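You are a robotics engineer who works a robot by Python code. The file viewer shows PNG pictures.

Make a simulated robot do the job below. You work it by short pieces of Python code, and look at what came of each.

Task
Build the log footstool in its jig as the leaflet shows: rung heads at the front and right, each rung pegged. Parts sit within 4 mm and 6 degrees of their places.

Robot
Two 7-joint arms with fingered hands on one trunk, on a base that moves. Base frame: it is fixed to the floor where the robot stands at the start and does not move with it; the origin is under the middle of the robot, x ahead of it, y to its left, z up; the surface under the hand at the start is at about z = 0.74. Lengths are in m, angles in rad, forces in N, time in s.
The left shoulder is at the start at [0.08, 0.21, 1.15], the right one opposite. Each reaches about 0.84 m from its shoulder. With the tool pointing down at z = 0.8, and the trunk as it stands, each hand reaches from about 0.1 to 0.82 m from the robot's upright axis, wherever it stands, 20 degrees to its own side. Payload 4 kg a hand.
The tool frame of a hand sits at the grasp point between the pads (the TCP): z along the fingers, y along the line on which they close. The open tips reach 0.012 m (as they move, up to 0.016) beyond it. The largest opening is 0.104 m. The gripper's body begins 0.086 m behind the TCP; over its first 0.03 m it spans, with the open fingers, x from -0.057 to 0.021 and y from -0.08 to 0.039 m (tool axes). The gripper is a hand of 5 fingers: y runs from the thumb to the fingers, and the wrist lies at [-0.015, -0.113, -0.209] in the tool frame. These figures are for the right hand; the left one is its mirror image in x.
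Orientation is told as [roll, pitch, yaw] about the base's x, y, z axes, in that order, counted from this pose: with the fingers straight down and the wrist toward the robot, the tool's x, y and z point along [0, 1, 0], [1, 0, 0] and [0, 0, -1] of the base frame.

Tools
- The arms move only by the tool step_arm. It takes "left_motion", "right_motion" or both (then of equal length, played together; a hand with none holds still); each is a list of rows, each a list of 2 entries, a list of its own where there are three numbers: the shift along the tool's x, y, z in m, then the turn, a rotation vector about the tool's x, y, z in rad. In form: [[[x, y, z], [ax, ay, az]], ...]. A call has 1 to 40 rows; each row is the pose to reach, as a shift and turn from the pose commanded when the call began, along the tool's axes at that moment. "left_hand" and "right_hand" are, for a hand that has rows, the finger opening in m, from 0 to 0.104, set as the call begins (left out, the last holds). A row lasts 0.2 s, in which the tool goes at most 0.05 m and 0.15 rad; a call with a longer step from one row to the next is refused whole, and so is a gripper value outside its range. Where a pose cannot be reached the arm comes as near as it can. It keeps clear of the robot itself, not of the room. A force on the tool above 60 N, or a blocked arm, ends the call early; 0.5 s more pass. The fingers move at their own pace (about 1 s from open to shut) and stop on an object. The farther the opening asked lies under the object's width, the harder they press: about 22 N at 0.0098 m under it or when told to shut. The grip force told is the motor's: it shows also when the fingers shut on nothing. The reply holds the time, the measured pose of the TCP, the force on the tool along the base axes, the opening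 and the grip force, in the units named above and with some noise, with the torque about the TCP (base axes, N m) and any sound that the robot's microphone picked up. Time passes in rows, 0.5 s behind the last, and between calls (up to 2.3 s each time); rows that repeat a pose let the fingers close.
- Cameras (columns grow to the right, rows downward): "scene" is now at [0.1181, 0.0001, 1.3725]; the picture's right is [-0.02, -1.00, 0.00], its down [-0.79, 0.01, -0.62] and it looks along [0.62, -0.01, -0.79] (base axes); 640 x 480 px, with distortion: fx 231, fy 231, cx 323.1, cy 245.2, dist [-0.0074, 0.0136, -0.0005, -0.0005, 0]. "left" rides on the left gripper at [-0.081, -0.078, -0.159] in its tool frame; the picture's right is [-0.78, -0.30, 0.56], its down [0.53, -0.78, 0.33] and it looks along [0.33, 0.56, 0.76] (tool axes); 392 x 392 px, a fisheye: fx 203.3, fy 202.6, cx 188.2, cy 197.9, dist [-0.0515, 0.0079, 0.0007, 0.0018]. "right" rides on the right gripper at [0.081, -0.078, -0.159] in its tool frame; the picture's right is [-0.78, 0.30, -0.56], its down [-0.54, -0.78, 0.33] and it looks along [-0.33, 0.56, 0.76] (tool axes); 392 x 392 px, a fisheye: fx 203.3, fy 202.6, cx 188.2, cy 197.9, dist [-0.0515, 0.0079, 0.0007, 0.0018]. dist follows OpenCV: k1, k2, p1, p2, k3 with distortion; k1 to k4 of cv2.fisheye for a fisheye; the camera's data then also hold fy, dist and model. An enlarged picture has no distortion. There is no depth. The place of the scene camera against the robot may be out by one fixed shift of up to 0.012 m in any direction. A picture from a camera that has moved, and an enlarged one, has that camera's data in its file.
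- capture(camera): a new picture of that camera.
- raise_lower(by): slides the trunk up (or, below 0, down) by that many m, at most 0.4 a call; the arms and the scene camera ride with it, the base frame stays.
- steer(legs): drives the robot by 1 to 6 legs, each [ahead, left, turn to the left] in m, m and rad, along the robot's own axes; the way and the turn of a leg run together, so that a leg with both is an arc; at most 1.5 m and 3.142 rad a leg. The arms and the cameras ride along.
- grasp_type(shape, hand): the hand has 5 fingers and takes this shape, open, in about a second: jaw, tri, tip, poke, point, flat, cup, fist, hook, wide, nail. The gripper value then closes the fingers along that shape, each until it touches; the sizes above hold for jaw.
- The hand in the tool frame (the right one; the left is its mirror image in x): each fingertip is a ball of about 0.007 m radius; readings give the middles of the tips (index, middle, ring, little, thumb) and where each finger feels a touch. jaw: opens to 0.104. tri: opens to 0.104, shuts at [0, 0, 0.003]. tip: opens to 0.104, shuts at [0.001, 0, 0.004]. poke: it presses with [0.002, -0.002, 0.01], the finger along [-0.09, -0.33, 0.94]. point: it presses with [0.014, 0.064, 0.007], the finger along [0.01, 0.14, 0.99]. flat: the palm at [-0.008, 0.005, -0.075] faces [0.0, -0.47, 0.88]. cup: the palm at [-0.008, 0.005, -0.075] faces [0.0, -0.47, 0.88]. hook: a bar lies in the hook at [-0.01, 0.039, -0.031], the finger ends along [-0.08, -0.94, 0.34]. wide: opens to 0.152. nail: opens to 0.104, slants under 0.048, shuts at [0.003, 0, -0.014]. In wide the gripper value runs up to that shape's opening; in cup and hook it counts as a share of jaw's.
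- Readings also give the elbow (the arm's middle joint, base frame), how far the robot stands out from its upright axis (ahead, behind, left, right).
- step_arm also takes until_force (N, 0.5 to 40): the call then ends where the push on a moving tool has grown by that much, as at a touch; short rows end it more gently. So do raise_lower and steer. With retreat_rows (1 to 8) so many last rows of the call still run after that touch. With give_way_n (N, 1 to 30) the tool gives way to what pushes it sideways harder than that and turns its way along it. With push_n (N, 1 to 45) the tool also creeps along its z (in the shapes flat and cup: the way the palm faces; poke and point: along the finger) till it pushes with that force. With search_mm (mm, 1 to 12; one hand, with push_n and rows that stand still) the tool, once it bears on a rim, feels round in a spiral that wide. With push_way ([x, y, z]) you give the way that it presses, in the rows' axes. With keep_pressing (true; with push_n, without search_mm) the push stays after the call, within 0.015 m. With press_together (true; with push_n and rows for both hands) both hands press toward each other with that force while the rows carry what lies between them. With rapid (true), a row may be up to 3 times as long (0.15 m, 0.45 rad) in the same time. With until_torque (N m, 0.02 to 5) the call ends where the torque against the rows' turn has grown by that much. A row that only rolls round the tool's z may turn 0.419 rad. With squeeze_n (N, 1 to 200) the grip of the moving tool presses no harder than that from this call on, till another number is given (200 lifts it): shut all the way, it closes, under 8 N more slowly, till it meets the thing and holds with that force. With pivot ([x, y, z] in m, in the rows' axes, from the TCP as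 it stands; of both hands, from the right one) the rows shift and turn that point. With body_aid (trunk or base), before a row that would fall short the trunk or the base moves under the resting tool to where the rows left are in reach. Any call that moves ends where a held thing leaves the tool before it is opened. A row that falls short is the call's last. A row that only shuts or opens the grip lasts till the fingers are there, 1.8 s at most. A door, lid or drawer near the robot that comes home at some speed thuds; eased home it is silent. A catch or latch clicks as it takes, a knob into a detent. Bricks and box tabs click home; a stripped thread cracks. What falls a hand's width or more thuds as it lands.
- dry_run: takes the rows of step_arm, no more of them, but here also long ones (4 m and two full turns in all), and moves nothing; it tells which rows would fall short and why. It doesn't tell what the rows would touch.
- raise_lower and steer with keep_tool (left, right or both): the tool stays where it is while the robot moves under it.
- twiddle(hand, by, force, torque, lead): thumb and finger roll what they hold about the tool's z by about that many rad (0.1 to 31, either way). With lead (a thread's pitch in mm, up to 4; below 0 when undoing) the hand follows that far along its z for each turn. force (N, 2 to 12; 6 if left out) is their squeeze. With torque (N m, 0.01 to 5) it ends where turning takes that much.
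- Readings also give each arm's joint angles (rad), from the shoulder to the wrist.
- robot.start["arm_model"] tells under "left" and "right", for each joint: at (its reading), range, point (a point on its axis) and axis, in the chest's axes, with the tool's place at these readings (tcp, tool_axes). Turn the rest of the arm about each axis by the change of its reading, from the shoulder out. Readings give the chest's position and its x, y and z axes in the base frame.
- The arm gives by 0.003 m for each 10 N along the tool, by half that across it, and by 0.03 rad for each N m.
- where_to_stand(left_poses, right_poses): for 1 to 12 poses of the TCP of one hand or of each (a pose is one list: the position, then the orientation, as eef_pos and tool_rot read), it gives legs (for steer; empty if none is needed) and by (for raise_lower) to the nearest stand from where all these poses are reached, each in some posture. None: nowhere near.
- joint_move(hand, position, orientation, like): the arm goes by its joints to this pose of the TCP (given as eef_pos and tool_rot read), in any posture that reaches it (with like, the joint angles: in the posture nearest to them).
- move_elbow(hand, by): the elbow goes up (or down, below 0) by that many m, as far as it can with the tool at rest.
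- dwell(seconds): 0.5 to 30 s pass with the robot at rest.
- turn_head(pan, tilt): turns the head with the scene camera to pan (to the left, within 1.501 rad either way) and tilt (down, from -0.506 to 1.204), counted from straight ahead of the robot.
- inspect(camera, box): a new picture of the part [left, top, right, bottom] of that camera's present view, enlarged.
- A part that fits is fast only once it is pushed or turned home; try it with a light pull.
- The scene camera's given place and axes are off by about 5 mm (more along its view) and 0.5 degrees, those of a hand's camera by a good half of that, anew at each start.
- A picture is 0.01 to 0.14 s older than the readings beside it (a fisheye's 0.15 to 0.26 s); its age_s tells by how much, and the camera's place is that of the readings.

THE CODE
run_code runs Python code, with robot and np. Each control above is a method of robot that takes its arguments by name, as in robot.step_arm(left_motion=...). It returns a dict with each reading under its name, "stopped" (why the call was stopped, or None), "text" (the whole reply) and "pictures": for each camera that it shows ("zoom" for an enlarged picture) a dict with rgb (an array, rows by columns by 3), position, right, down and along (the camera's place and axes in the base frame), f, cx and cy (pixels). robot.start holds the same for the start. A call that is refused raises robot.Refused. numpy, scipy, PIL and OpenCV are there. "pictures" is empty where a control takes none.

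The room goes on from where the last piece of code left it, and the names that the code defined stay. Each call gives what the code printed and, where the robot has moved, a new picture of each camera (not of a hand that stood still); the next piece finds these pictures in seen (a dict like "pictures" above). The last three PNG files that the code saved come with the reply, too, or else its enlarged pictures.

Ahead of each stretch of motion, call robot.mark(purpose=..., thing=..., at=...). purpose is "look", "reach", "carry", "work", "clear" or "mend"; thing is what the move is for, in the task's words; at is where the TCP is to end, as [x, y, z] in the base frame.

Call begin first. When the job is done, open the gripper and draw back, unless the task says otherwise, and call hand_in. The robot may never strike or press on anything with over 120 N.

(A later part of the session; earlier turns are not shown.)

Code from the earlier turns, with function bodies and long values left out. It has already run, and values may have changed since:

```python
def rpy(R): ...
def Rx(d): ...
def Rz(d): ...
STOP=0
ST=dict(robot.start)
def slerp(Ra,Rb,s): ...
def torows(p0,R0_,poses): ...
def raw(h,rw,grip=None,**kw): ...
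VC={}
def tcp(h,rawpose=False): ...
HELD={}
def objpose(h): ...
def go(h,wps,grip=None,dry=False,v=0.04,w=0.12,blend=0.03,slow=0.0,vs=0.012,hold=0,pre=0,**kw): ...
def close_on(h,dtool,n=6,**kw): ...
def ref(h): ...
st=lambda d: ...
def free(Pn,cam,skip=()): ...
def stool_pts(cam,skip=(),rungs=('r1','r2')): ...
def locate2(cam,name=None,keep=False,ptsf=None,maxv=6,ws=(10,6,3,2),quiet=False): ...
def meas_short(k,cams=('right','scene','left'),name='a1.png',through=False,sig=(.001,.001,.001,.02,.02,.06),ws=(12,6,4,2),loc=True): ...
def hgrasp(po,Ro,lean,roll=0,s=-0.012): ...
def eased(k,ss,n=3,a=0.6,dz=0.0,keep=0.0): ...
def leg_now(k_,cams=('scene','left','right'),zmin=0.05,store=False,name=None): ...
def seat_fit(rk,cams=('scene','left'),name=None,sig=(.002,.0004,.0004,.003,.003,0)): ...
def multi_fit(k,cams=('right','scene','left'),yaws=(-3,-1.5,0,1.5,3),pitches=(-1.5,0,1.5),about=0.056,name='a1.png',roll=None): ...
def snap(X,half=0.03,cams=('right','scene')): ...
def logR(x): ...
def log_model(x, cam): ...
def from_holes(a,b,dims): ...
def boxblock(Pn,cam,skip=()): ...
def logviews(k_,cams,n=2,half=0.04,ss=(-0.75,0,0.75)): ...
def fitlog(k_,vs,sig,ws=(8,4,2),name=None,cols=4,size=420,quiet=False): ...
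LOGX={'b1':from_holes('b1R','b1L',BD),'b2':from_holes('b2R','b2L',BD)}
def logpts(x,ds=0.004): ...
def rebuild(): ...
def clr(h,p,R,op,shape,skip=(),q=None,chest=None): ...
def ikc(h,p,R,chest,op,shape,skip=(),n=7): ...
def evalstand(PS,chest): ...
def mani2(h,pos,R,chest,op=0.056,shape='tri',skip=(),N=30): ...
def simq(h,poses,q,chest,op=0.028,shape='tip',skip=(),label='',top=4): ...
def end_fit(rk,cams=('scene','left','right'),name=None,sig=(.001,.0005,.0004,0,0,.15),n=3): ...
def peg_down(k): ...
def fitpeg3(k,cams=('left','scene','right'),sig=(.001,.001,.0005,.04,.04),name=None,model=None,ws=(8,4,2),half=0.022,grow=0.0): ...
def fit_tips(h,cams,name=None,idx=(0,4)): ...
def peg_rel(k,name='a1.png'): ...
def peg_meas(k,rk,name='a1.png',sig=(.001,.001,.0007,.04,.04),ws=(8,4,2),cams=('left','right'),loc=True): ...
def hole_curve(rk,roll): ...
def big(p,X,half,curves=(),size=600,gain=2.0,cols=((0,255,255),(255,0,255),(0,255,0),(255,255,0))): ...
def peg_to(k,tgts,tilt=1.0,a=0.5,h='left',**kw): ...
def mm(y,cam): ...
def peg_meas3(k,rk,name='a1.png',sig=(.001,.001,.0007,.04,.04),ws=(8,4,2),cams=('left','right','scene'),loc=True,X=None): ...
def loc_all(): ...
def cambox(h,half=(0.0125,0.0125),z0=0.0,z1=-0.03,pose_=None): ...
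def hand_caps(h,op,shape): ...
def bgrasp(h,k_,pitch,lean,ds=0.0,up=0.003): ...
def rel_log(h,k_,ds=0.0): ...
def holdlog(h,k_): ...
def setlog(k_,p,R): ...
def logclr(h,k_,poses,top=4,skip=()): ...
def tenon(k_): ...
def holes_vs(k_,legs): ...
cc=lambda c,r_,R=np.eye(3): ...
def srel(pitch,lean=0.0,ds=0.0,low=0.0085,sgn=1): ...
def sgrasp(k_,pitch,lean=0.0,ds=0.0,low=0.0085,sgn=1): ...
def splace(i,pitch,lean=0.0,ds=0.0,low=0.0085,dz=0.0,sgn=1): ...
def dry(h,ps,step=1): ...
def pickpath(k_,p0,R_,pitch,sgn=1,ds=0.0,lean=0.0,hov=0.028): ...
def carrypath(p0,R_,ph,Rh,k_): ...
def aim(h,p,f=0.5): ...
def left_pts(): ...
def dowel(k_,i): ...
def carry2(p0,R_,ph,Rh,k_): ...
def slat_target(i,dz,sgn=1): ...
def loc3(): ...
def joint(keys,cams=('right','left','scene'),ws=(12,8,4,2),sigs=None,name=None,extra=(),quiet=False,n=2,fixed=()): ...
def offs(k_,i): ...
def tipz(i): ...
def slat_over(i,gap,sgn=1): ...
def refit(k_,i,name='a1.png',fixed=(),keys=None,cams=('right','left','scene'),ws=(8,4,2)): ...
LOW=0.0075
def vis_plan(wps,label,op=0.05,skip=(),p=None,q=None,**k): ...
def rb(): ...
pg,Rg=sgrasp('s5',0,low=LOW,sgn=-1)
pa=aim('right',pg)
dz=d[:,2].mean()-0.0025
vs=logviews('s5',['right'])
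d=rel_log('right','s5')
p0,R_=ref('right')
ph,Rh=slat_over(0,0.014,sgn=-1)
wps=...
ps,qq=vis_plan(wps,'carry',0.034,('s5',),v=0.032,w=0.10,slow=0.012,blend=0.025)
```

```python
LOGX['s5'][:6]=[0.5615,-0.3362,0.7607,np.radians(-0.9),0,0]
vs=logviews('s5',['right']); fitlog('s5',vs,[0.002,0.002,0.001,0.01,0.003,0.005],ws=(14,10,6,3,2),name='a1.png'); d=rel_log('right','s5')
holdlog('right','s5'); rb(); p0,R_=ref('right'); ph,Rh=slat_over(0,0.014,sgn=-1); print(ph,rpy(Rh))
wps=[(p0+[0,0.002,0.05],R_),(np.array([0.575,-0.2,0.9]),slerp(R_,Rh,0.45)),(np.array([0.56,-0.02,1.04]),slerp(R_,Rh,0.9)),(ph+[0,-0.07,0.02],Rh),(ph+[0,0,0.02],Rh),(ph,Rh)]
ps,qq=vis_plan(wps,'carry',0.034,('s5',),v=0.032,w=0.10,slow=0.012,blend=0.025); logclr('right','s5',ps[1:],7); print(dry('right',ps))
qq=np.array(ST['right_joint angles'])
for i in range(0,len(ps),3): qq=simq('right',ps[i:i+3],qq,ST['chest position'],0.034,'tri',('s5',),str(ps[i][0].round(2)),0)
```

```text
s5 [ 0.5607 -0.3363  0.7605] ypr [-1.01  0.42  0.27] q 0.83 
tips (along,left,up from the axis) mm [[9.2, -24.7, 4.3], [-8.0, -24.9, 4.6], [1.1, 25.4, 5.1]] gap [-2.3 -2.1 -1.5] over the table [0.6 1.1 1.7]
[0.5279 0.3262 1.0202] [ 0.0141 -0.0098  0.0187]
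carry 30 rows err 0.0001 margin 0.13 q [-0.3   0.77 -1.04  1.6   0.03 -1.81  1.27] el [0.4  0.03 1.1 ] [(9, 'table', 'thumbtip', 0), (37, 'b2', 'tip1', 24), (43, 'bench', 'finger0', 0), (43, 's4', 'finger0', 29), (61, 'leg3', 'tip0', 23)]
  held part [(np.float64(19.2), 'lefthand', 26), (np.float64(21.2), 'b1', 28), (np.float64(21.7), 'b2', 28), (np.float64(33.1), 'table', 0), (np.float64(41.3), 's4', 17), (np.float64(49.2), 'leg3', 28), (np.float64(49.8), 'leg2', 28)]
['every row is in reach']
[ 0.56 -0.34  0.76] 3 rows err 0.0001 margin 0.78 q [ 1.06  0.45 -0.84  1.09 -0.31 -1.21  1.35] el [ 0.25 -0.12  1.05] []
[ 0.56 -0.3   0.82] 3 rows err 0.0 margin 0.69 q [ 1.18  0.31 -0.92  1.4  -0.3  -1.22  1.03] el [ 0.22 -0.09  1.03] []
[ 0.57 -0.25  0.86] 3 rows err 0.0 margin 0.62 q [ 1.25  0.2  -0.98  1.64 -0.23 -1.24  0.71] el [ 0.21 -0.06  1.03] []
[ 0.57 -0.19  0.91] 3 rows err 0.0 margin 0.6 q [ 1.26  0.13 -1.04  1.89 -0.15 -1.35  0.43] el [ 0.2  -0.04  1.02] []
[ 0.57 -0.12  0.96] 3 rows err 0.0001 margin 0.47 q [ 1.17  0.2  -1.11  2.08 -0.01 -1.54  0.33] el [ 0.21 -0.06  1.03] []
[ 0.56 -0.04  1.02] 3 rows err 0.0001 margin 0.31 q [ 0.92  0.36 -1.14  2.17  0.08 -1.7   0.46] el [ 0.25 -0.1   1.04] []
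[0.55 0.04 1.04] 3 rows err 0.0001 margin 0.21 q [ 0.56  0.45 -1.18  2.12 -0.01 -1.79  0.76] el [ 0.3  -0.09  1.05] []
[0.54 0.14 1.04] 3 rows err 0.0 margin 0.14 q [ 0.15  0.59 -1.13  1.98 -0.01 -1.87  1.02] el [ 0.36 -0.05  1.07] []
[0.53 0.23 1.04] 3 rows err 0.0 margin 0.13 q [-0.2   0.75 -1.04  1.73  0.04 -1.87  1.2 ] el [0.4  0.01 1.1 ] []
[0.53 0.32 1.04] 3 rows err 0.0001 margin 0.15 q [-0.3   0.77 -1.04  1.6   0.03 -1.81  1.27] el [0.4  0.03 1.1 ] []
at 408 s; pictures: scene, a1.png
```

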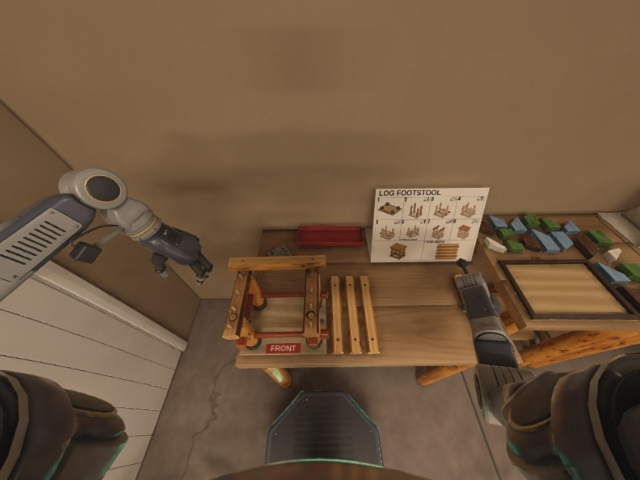

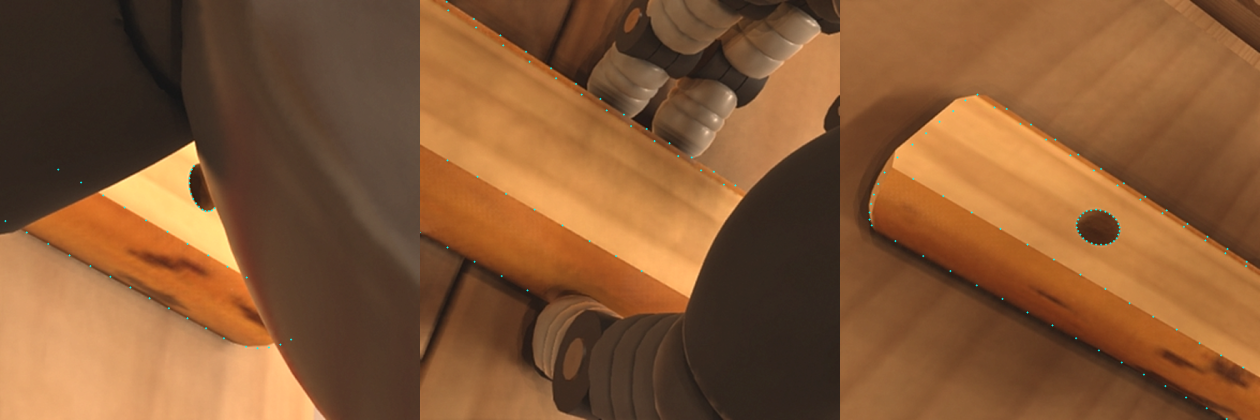

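```python
robot.mark(purpose='carry',thing='second slat',at=[float(a) for a in ph])
r=go('right',[(p0+[0,0.002,0.04],R_)],v=0.012,hold=0)
ok=r['stopped'] is None
if ok:
    VC[('right',STOP)]=np.zeros(6); setlog('s5',*objpose('right')); vs=logviews('s5',['right']); fitlog('s5',vs,[0.003,0.003,0.001,0.01,0.02,0.02],ws=(14,10,6,3,2),name='a1.png'); d=rel_log('right','s5'); print(ST['right_fingertips'])
```

```text
t 409.2 stopped: None
right tcp [ 0.5607 -0.34    0.7905] [  0.1  -0.1 -90.8] read [0.561, -0.3395, 0.7889] F [0.3, -0.2, -0.6] M [0.02, -0.03, 0.0] w 0.0325 gf 18.4 
   q [1.033, 0.506, -0.845, 0.951, -0.283, -1.171, 1.457] el [0.2668, -0.1317, 1.0538] chest [0.1307, 0.2006, 1.3229]
  > right_touch: [[0.0078, 0.0177, 0.0037], [-0.0093, 0.0179, 0.0037], -, -, [0.0002, -0.0233, 0.0053]]
  > right joints allow a turn about the tool's z of: [0.873, -2.269]
s5 [ 0.5597 -0.3372  0.7984] ypr [-0.83 -0.69 -0.02] q 0.82 
tips (along,left,up from the axis) mm [[8.7, -24.9, 3.8], [-7.5, -25.1, 4.6], [1.0, 24.3, 4.4]] gap [-2.2 -1.9 -2.7] over the table [38.3 39.  38.8]
[[0.0078, 0.0221, 0.0041], [-0.0084, 0.0223, 0.0034], [-0.025, -0.0052, -0.0649], [-0.0367, -0.006, -0.0702], [0.0002, -0.0271, 0.0035]]
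at 409 s; pictures: scene, right, a1.png
```

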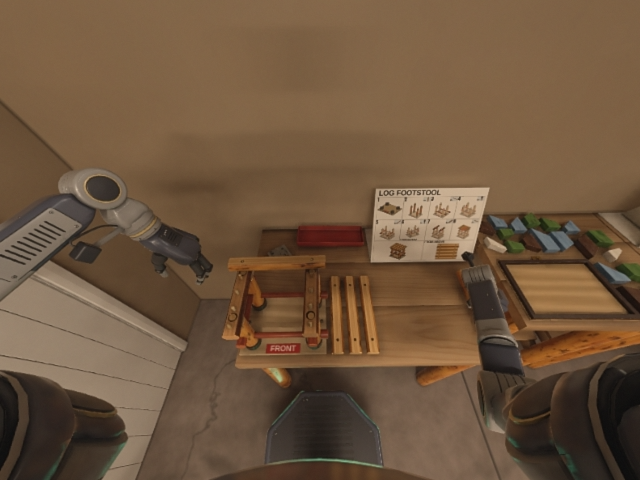

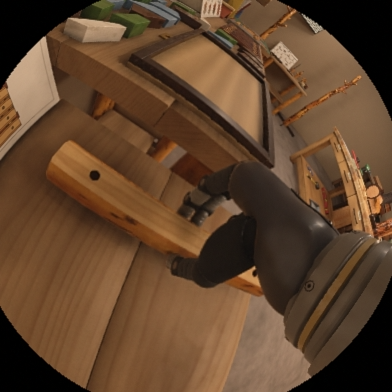

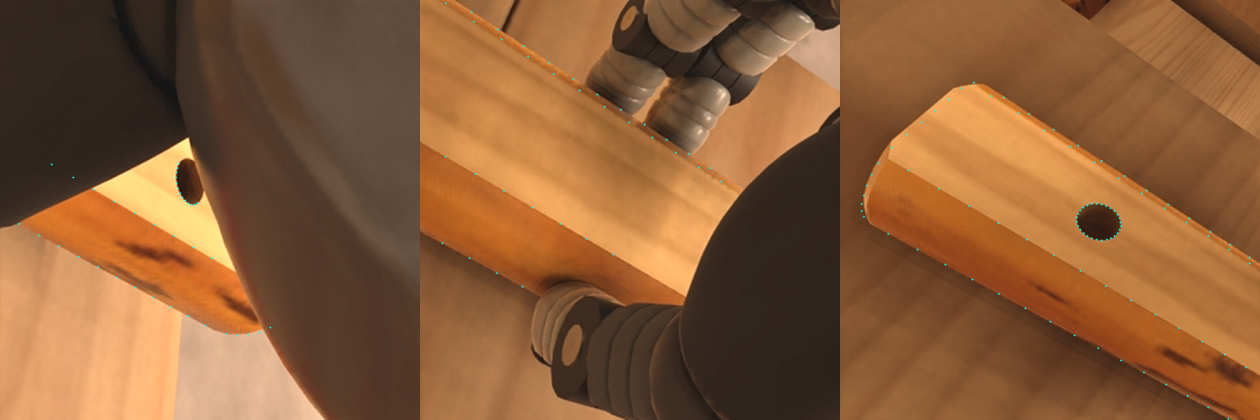

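```python
holdlog('right','s5'); p0,R_=ref('right'); ph,Rh=slat_over(0,0.012,sgn=-1)
wps=[(p0+[0.003,0.03,0.04],slerp(R_,Rh,0.05)),(np.array([0.575,-0.2,0.9]),slerp(R_,Rh,0.45)),(np.array([0.56,-0.02,1.04]),slerp(R_,Rh,0.9)),(ph+[0,-0.07,0.022],Rh),(ph+[0,0,0.022],Rh),(ph,Rh)]
ps,qq=vis_plan(wps,'carry',0.034,('s5',),v=0.034,w=0.10,slow=0.012,blend=0.025); logclr('right','s5',ps[1:],5)
r=go('right',wps,v=0.034,w=0.10,slow=0.012,blend=0.025,hold=2)
if r['stopped'] is None:
    HELD['what']=('s5',); refit('s5',0,fixed=('s4',),ws=(16,12,8,4,2)); print('tracking',((tcp('right')[0]-ref('right')[0])*1000).round(1))
```

```text
carry 29 rows err 0.0001 margin 0.1 q [-0.32  0.78 -1.04  1.58  0.04 -1.83  1.27] el [0.41 0.04 1.1 ] [(37, 'b2', 'tip1', 23), (42, 's4', 'finger0', 28), (47, 'table', 'thumbtip', 0), (54, 'bench', 'finger0', 0), (61, 'leg3', 'tip0', 22)]
  held part [(np.float64(18.1), 'lefthand', 25), (np.float64(20.0), 'b1', 27), (np.float64(20.4), 'b2', 27), (np.float64(42.4), 's4', 16), (np.float64(47.8), 'leg3', 27)]
t 416.2 stopped: None
right tcp [0.5253 0.3243 1.0167] [-0.4  0.1  0.8] read [0.5261, 0.3257, 1.0159] F [-0.1, 0.4, -0.9] M [0.03, 0.03, 0.04] w 0.0305 gf 18.5 
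   q [-0.304, 0.764, -1.04, 1.602, 0.03, -1.829, 1.265] el [0.4031, 0.0349, 1.1017] chest [0.131, 0.2031, 1.3234]
  > right_touch: [[0.0088, 0.0173, 0.0041], [-0.0091, 0.0174, 0.0057], -, -, [-0.0009, -0.0223, 0.0046]]
  > right joints allow a turn about the tool's z of: [0.349, -4.014]
  b1 [0.5238 0.4244 0.9743] ypr [0.49 0.34 0.02]
  b2 [0.5263 0.2269 0.9739] ypr [179.29  -0.49   0.7 ]
  s5 [0.5233 0.3244 1.0212] ypr [91.07 -0.95  0.9 ]
  cam right [-0.4 -1.7  1.2 -1.6  0.7 -0.5] ('tcp-read', array([-0. , -0.1, -1.8]))
  cam left [-0.6  1.  -0.2  0.2 -0.6  1.1] ('tcp-read', array([-1.2, -1.8, -0.5]))
  cam scene [ 0.3 -0.9  1.7  0.   0.1  2.8] 
  q 0.78 15 views
   b1 hole mouth - dowel tip [-2.8  0.3  9.1]
   b2 hole mouth - dowel tip [-1.7 -2.3  6.2]
tips (along,left,up from the axis) mm [[9.9, -24.5, 5.6], [-7.6, -25.2, 5.9], [-0.6, 24.2, 5.5]] gap [-2.3 -1.5 -2.5] over the table [262.5 262.5 263.1]
tracking [-1.7 -1.4 -0.7]
at 416 s; pictures: scene, right, a1.png
```

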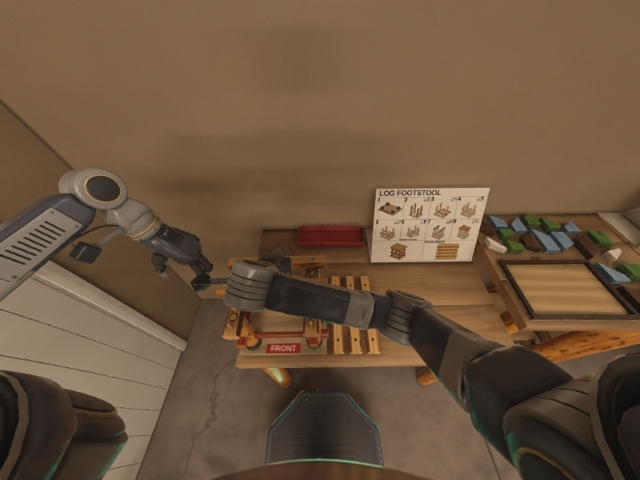

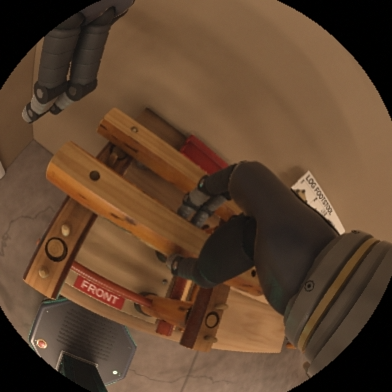

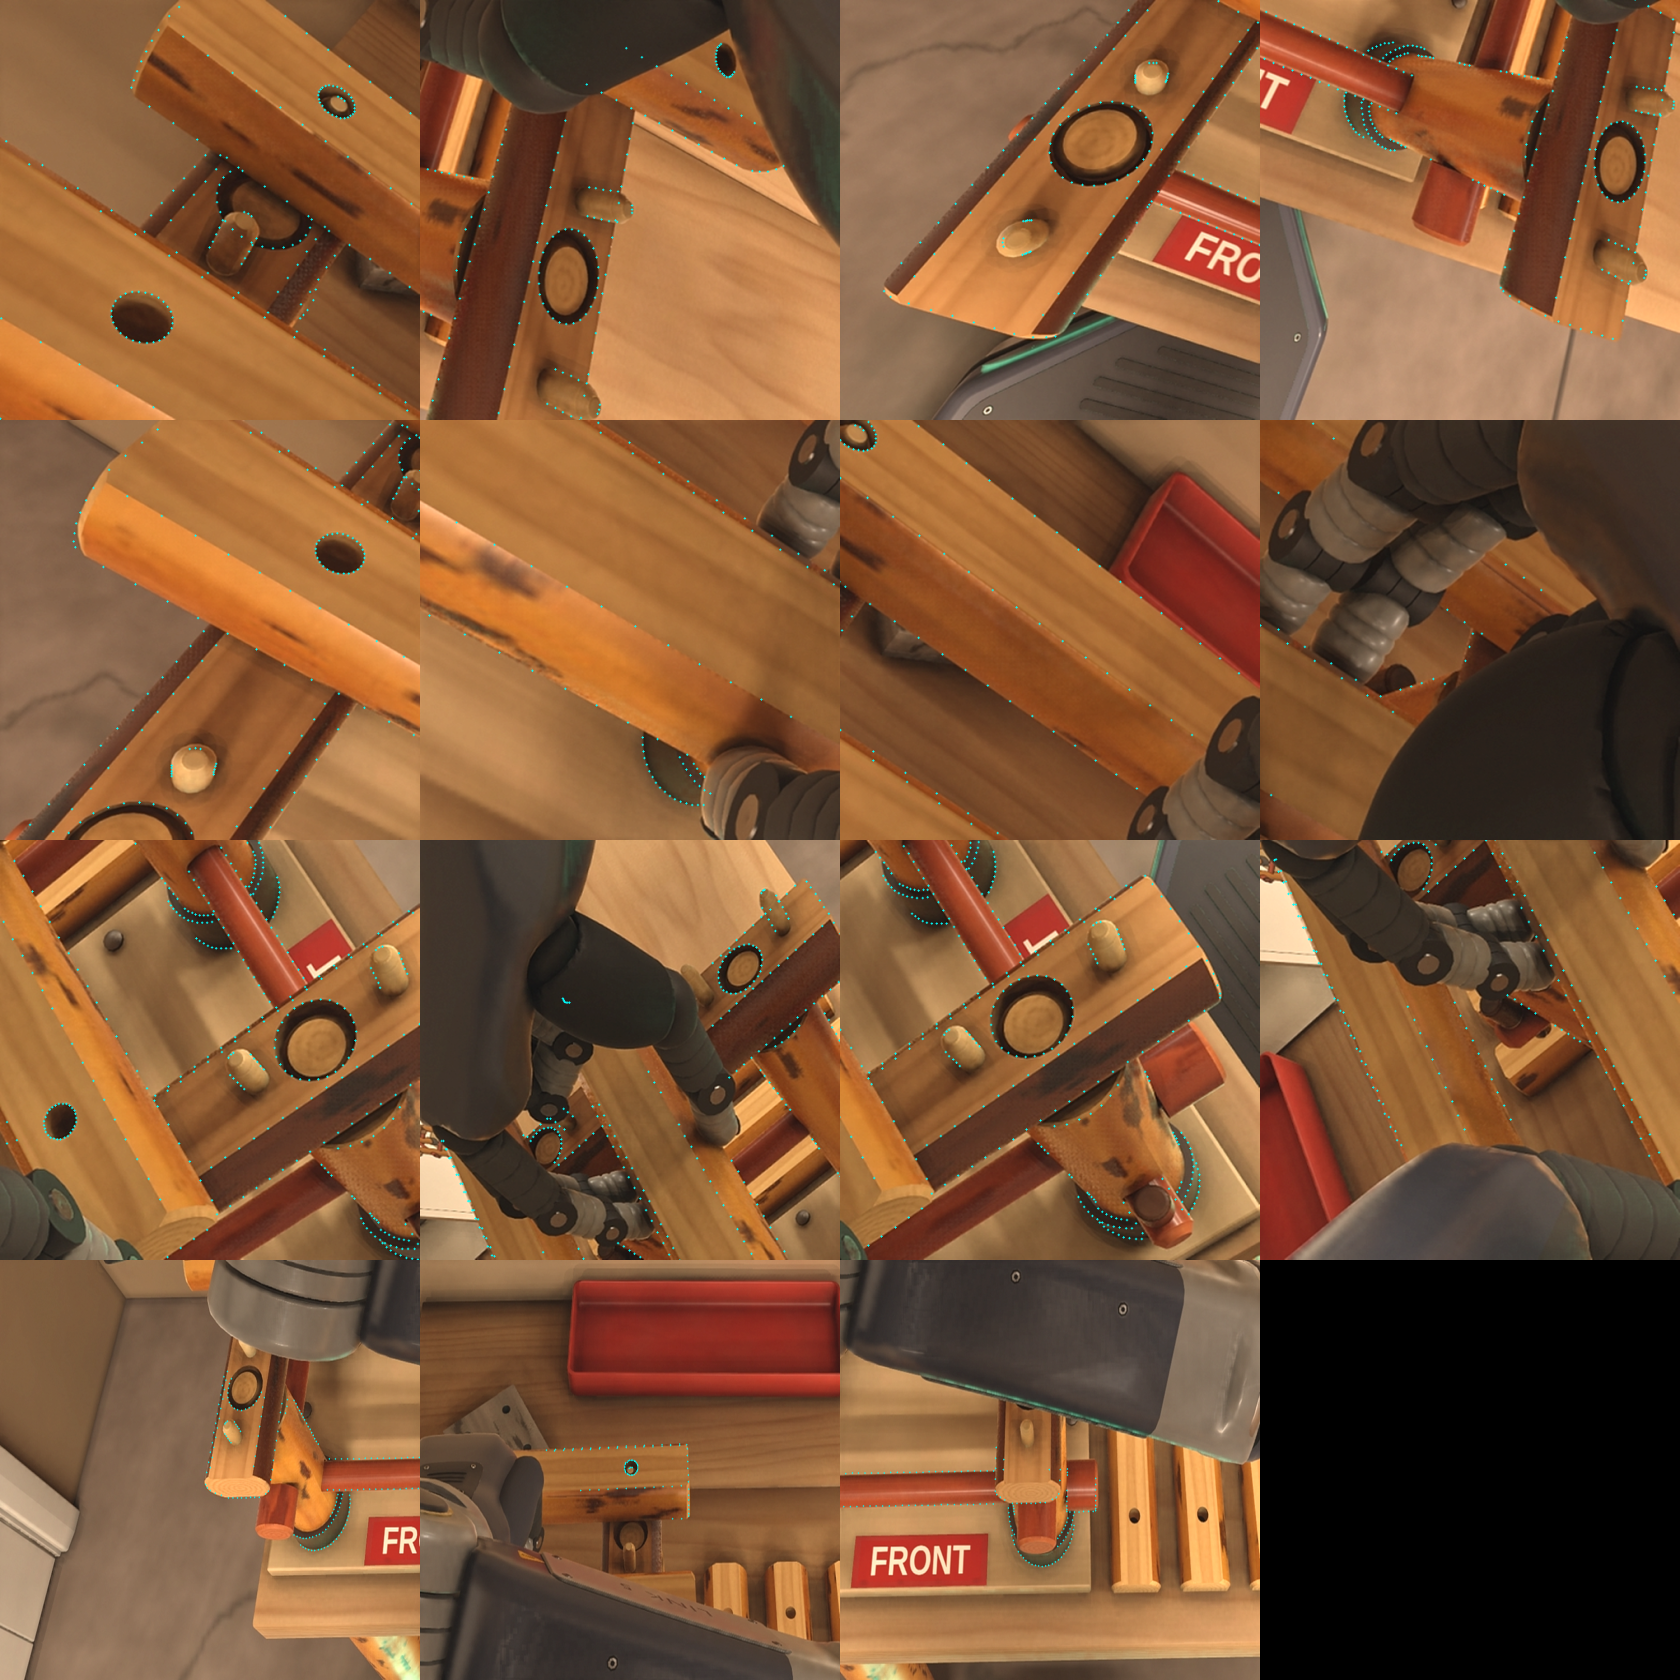

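```python
pa,Ra=slat_over(0,0.0015,sgn=-1)
r=go('right',[(aim('right',pa,0.2),Ra)],v=0.004,w=0.015,hold=2)
d=refit('s5',0,fixed=('s4',),ws=(10,6,3,2)); print('tracking',((tcp('right')[0]-ref('right')[0])*1000).round(1))
```

```text
t 417.2 stopped: None
right tcp [0.5273 0.3247 1.0096] [-1.5 -0.8  0.4] read [0.5285, 0.3266, 1.0086] F [-0.6, -1.3, -0.7] M [-0.03, -0.07, -0.03] w 0.0305 gf 17.8 
   q [-0.314, 0.761, -1.054, 1.578, 0.007, -1.824, 1.276] el [0.4061, 0.0388, 1.1021] chest [0.131, 0.2031, 1.3234]
  > right_touch: [[0.0093, 0.0171, 0.0057], [-0.0091, 0.0169, 0.0052], -, -, [-0.0019, -0.0221, 0.0052]]
  > right joints allow a turn about the tool's z of: [0.349, -4.014]
  b1 [0.5239 0.4244 0.9741] ypr [ 0.38  0.41 -0.11]
  b2 [0.5264 0.2274 0.9742] ypr [179.19  -0.59   0.44]
  s5 [0.5247 0.3233 1.0139] ypr [91.75  0.36 -0.26]
  cam right [-0.   0.1  1.4  2.8  0.   1.1] ('tcp-read', array([-0.9, -1.8, -1.4]))
  cam left [ 0.3  0.6  0.2 -0.1  0.4  0.2] ('tcp-read', array([-1.2, -1.6, -0.8]))
  cam scene [ 0.4 -0.8  1.4  0.  -0.   2.9] 
  q 0.78 15 views
   b1 hole mouth - dowel tip [-2.3 -1.2 -0.3]
   b2 hole mouth - dowel tip [ 1.3 -4.2  0.9]
tips (along,left,up from the axis) mm [[9.9, -24.7, 5.8], [-7.6, -25.0, 6.1], [0.4, 24.3, 6.0]] gap [-2.1 -1.6 -2.4] over the table [255.7 256.1 255.7]
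tracking [ 0.1 -0.6 -1.4]
at 417 s; pictures: scene, right, a1.png
```

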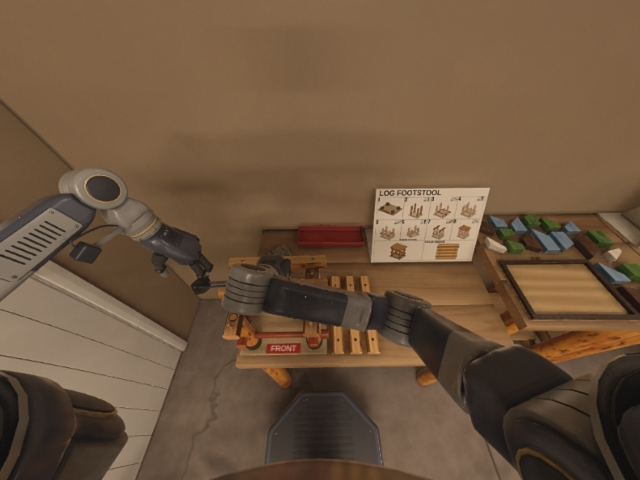

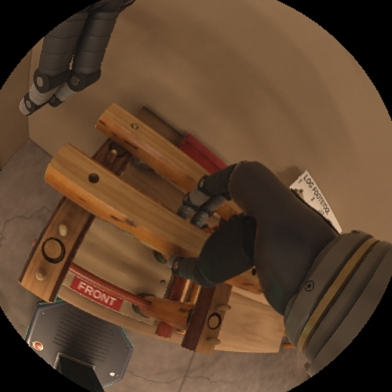

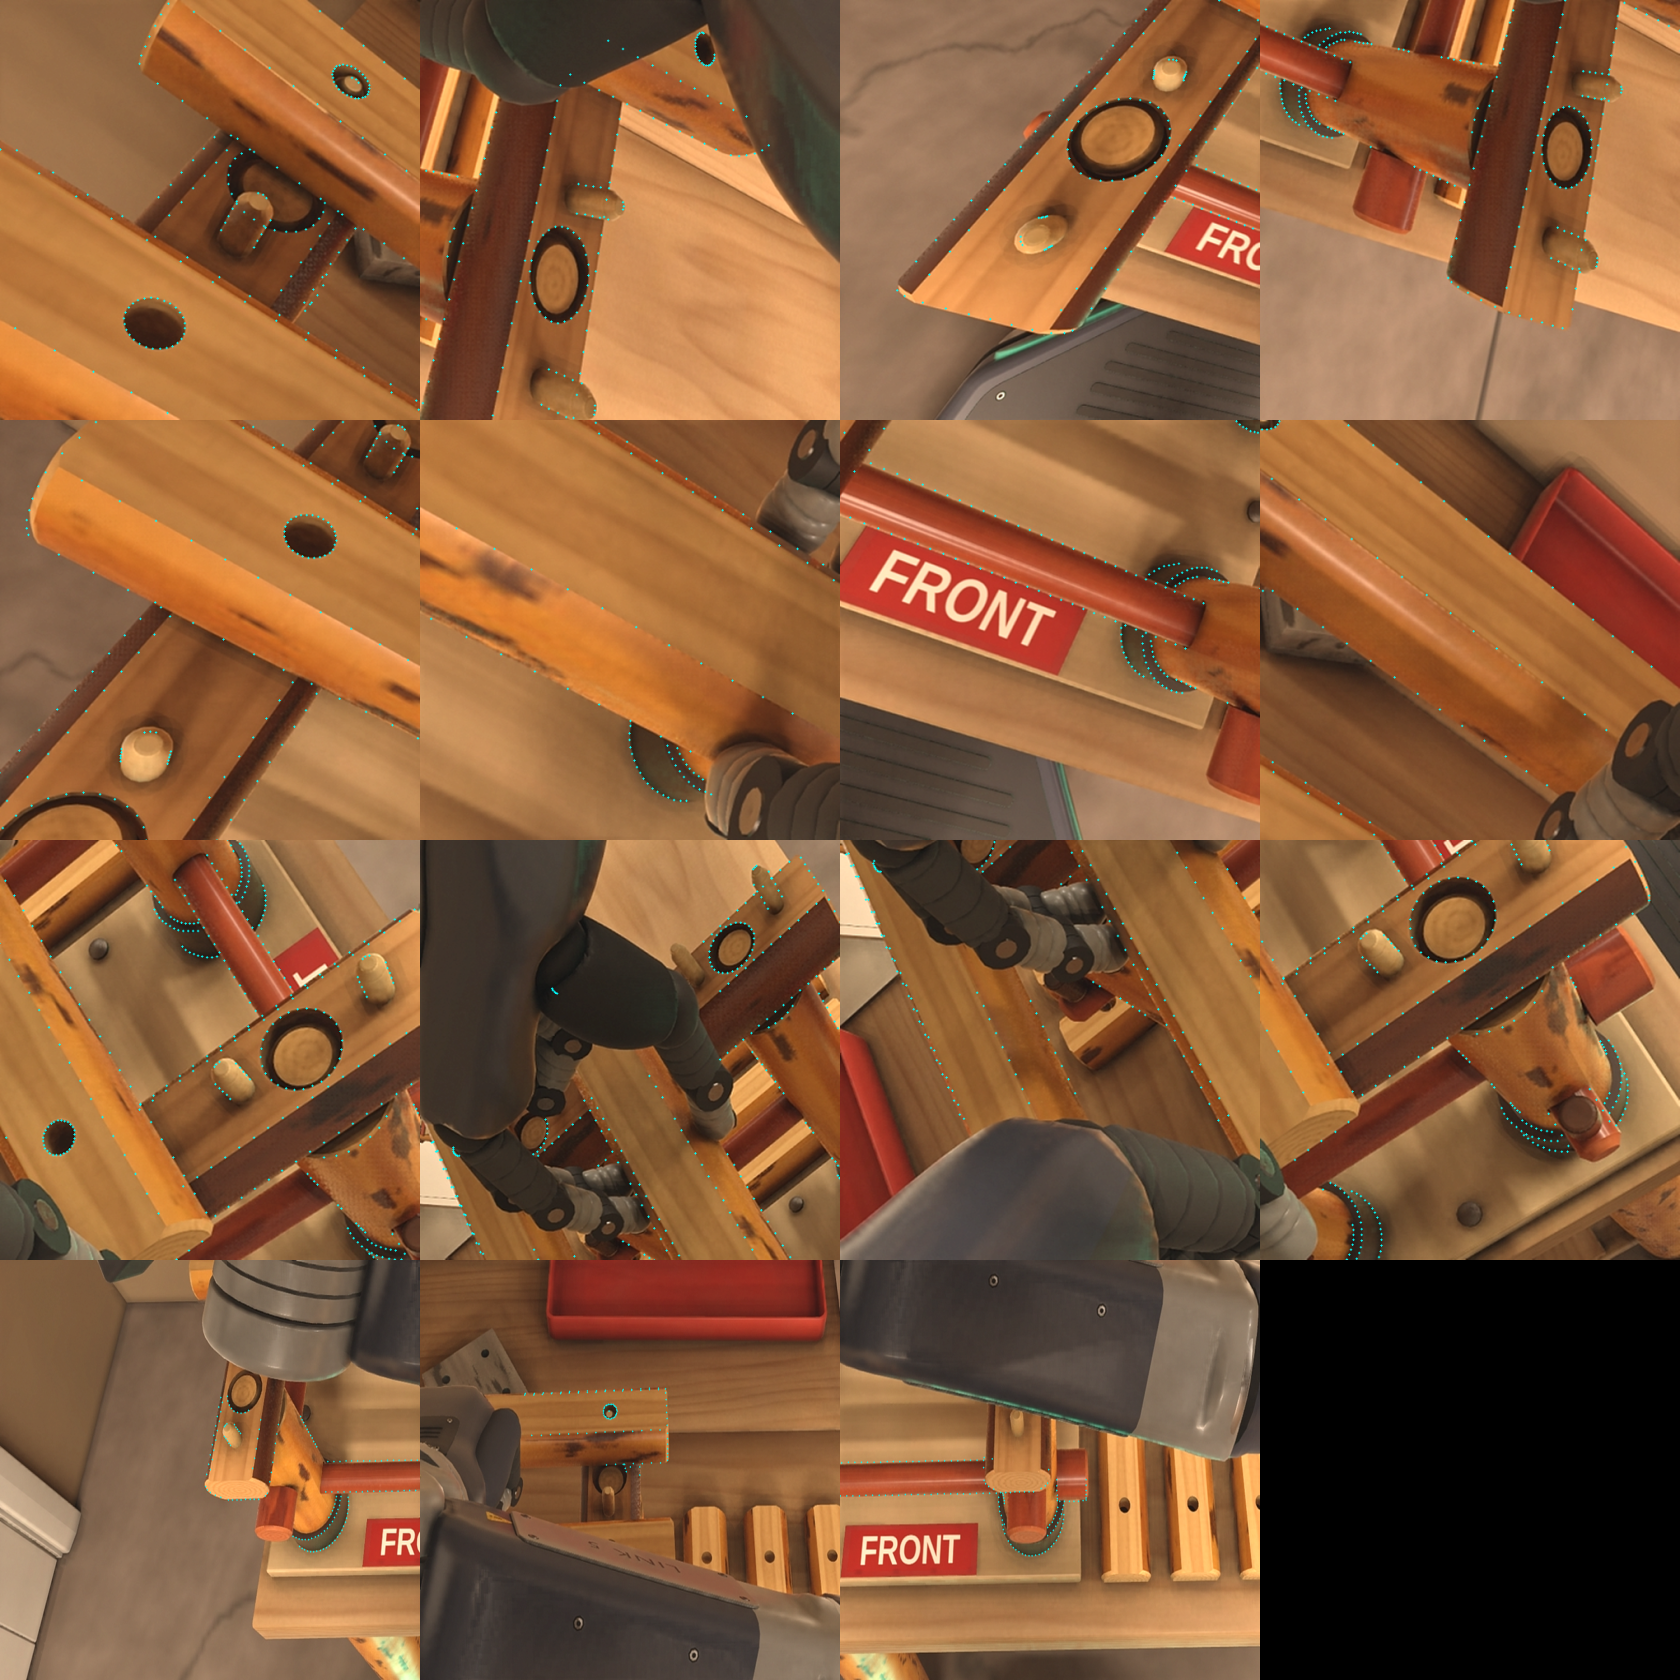

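```python
p0,R_=ref('right'); sh=np.array([0.0004,0.0027,0]); R1=Rz(-1.05)@Rx(0.3)@R_
rw=torows(p0,R_,[(p0+sh*0.7+[0,0,0.0005],slerp(R_,R1,0.7)),(p0+sh+[0,0,0.0005],R1),(p0+sh,R1)]+[(p0+sh+[-0.0005*z_/0.008,0,-z_],R1) for z_ in (0.0015,0.0035,0.006,0.008,0.008)])
r=raw('right',rw,until_force=5)
d=refit('s5',0,fixed=('s4',),ws=(16,10,6,3,2)); print('tracking',((tcp('right')[0]-ref('right')[0])*1000).round(1),r.get('right_mean force'))
```

```text
t 419.3 stopped: None
right tcp [0.5275 0.3293 1.0029] [-1.1 -0.7 -0.5] read [0.5289, 0.3307, 1.0036] F [0.0, -0.3, -0.6] M [-0.01, -0.01, 0.01] w 0.0305 gf 17.8 
   q [-0.328, 0.756, -1.047, 1.552, -0.002, -1.808, 1.299] el [0.4016, 0.0409, 1.0972] chest [0.1309, 0.2028, 1.3234]
  > right_touch: [[0.0094, 0.0182, 0.0053], [-0.0087, 0.0179, 0.0048], -, -, [-0.0008, -0.0222, 0.0055]]
  > right joints allow a turn about the tool's z of: [0.349, -4.014]
  b1 [0.5238 0.4243 0.9742] ypr [ 0.38  0.31 -0.09]
  b2 [0.5263 0.2279 0.9743] ypr [179.07  -0.57   0.63]
  s5 [0.5259 0.3268 1.0075] ypr [90.43 -3.25  0.69]
  cam right [-1.1  0.7  0.5 -1.3 -0.9  2.2] ('tcp-read', array([-0.5, -2. , -2.7]))
  cam left [ 0.5  1.2  0.  -0.7  0.6  0.7] ('tcp-read', array([-1.2, -2. , -0.7]))
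  cam scene [ 0.3 -0.1  1.6 -0.9  0.   3. ] 
  q 0.78 15 views
   b1 hole mouth - dowel tip [ 0.9  3.4 -0.4]
   b2 hole mouth - dowel tip [ -0.2  -0.1 -11.8]
tips (along,left,up from the axis) mm [[10.3, -24.8, 4.6], [-7.8, -24.1, 6.3], [0.2, 24.5, 5.7]] gap [-2.2 -2.5 -2.3] over the table [248.4 249.2 249.6]
tracking [0.6 0.8 1.5] None
at 419 s; pictures: scene, right, a1.png
```

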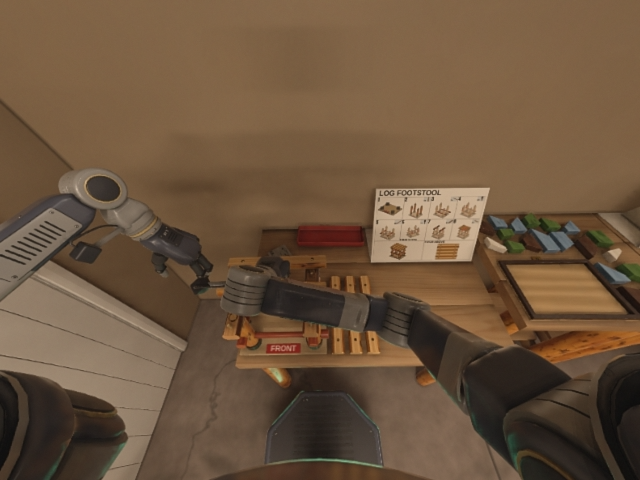

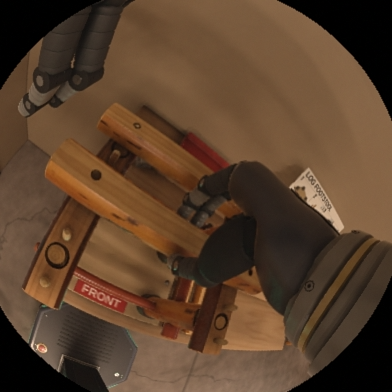

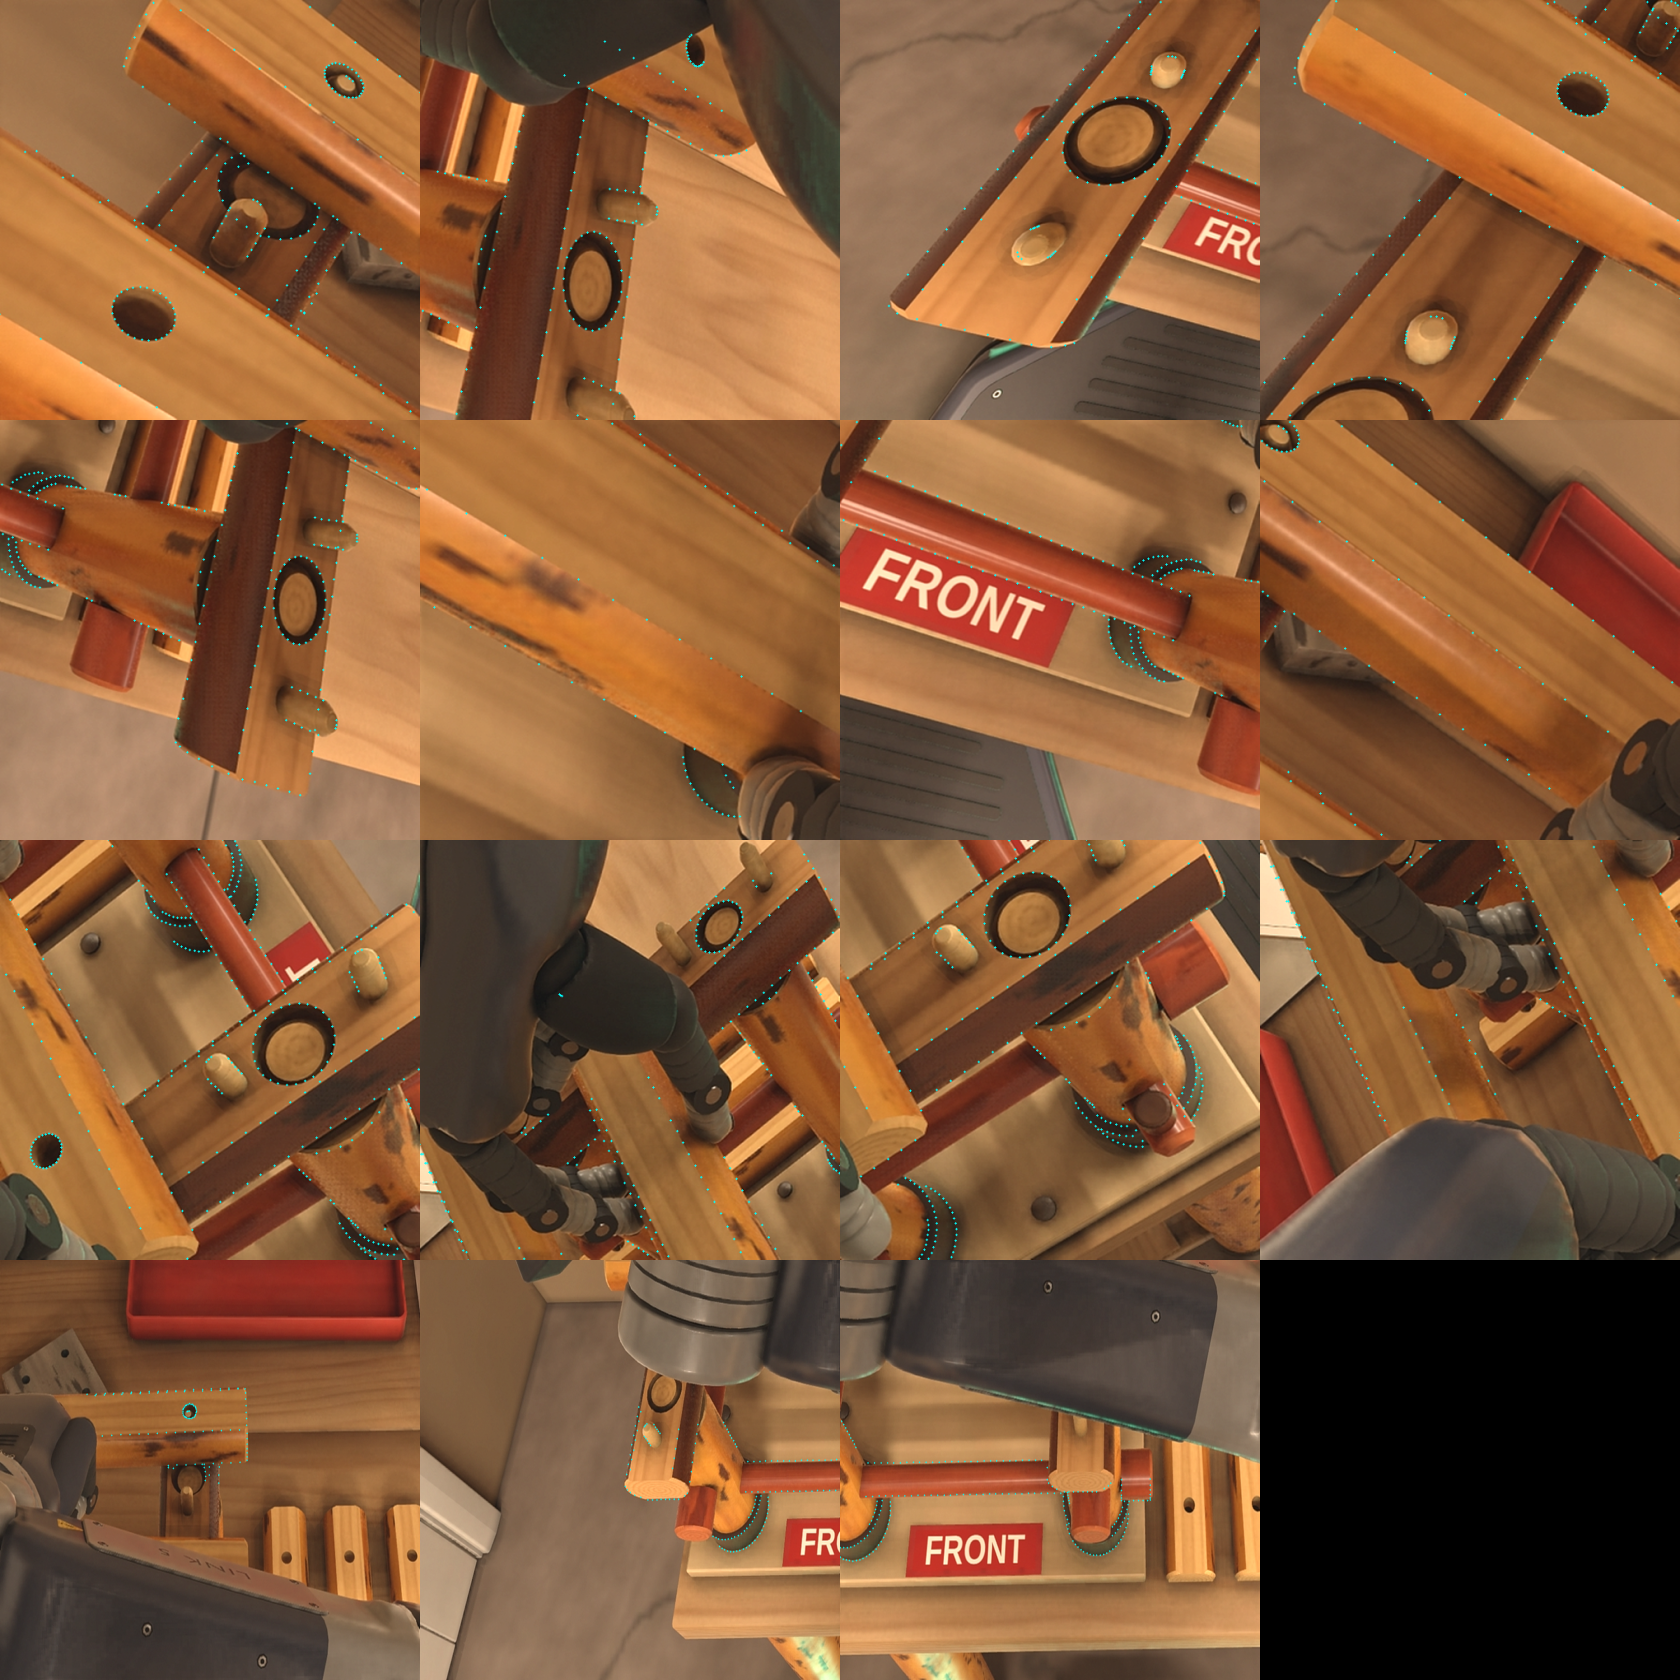

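```python
p0,R_=ref('right'); sh=np.array([-0.0002,-0.0026,0])
rw=torows(p0,R_,[(p0+sh*0.5,R_),(p0+sh,Rx(-0.6)@R_),(p0+sh,Rx(-1.4)@R_),(p0+sh+[0,0,-0.001],Rx(-2)@R_)]+[(p0+sh+[0,0.0004,-z_],Rx(-2)@R_) for z_ in (0.003,0.006,0.009,0.012,0.014,0.0155,0.0155)])
r=raw('right',rw,until_force=6)
d=refit('s5',0,fixed=('s4',),ws=(20,14,10,6,3,2)); print('tracking',((tcp('right')[0]-ref('right')[0])*1000).round(1),r.get('right_mean force'))
```

```text
t 421.3 stopped: stopped in row 7 (right hand): the force on the tool changed by as much as was asked; the commanded pose now lies on the row's line, as far along as the tool got
right tcp [0.5262 0.3269 1.0037] [-2.8 -0.6 -0.5] read [0.529, 0.328, 1.003] F [-0.1, 0.7, 9.4] M [-0.01, 0.12, -0.05] w 0.0237 gf 5.2 
   q [-0.342, 0.766, -1.044, 1.536, 0.0, -1.829, 1.285] el [0.4006, 0.0433, 1.096] chest [0.1298, 0.2028, 1.3248]
  > right_touch: [[0.0086, 0.0102, 0.007], -, -, -, [0.0, -0.0154, 0.0085]]
  > right joints allow a turn about the tool's z of: [0.349, -4.014]
  > stopped in row 7 (right hand): the force on the tool changed by as much as was asked; the commanded pose now lies on the row's line, as far along as the tool got
  b1 [0.5239 0.4247 0.9747] ypr [ 0.46  0.76 -0.26]
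  b2 [0.5261 0.2276 0.9747] ypr [179.18  -0.63   0.35]
  s5 [0.5203 0.3277 1.0164] ypr [90.37 -0.76 -2.56]
  cam right [-0.7  0.3  1.7 -0.   4.1  0.8] ('tcp-read', array([-1.1, -1.8, -1.7]))
  cam left [ 0.5  2.3 -1.2 -4.5  0.6  0.3] ('tcp-read', array([-1.5, -2.6,  0.5]))
  cam scene [ 0.2 -1.1  1.2  0.1 -0.1  3.4] 
  q 0.7 15 views
   b1 hole mouth - dowel tip [-3.6  3.2  3.7]
   b2 hole mouth - dowel tip [-4.6  0.3  1. ]
tips (along,left,up from the axis) mm [[5.9, -20.5, -3.0], [-11.4, -21.9, -2.1], [-1.7, 8.7, -0.5]] gap [ -6.6  -5.4 -18.6] over the table [250.4 251.2 251.5]
tracking [0.8 0.3 5. ] None
at 421 s; pictures: scene, right, a1.png
```

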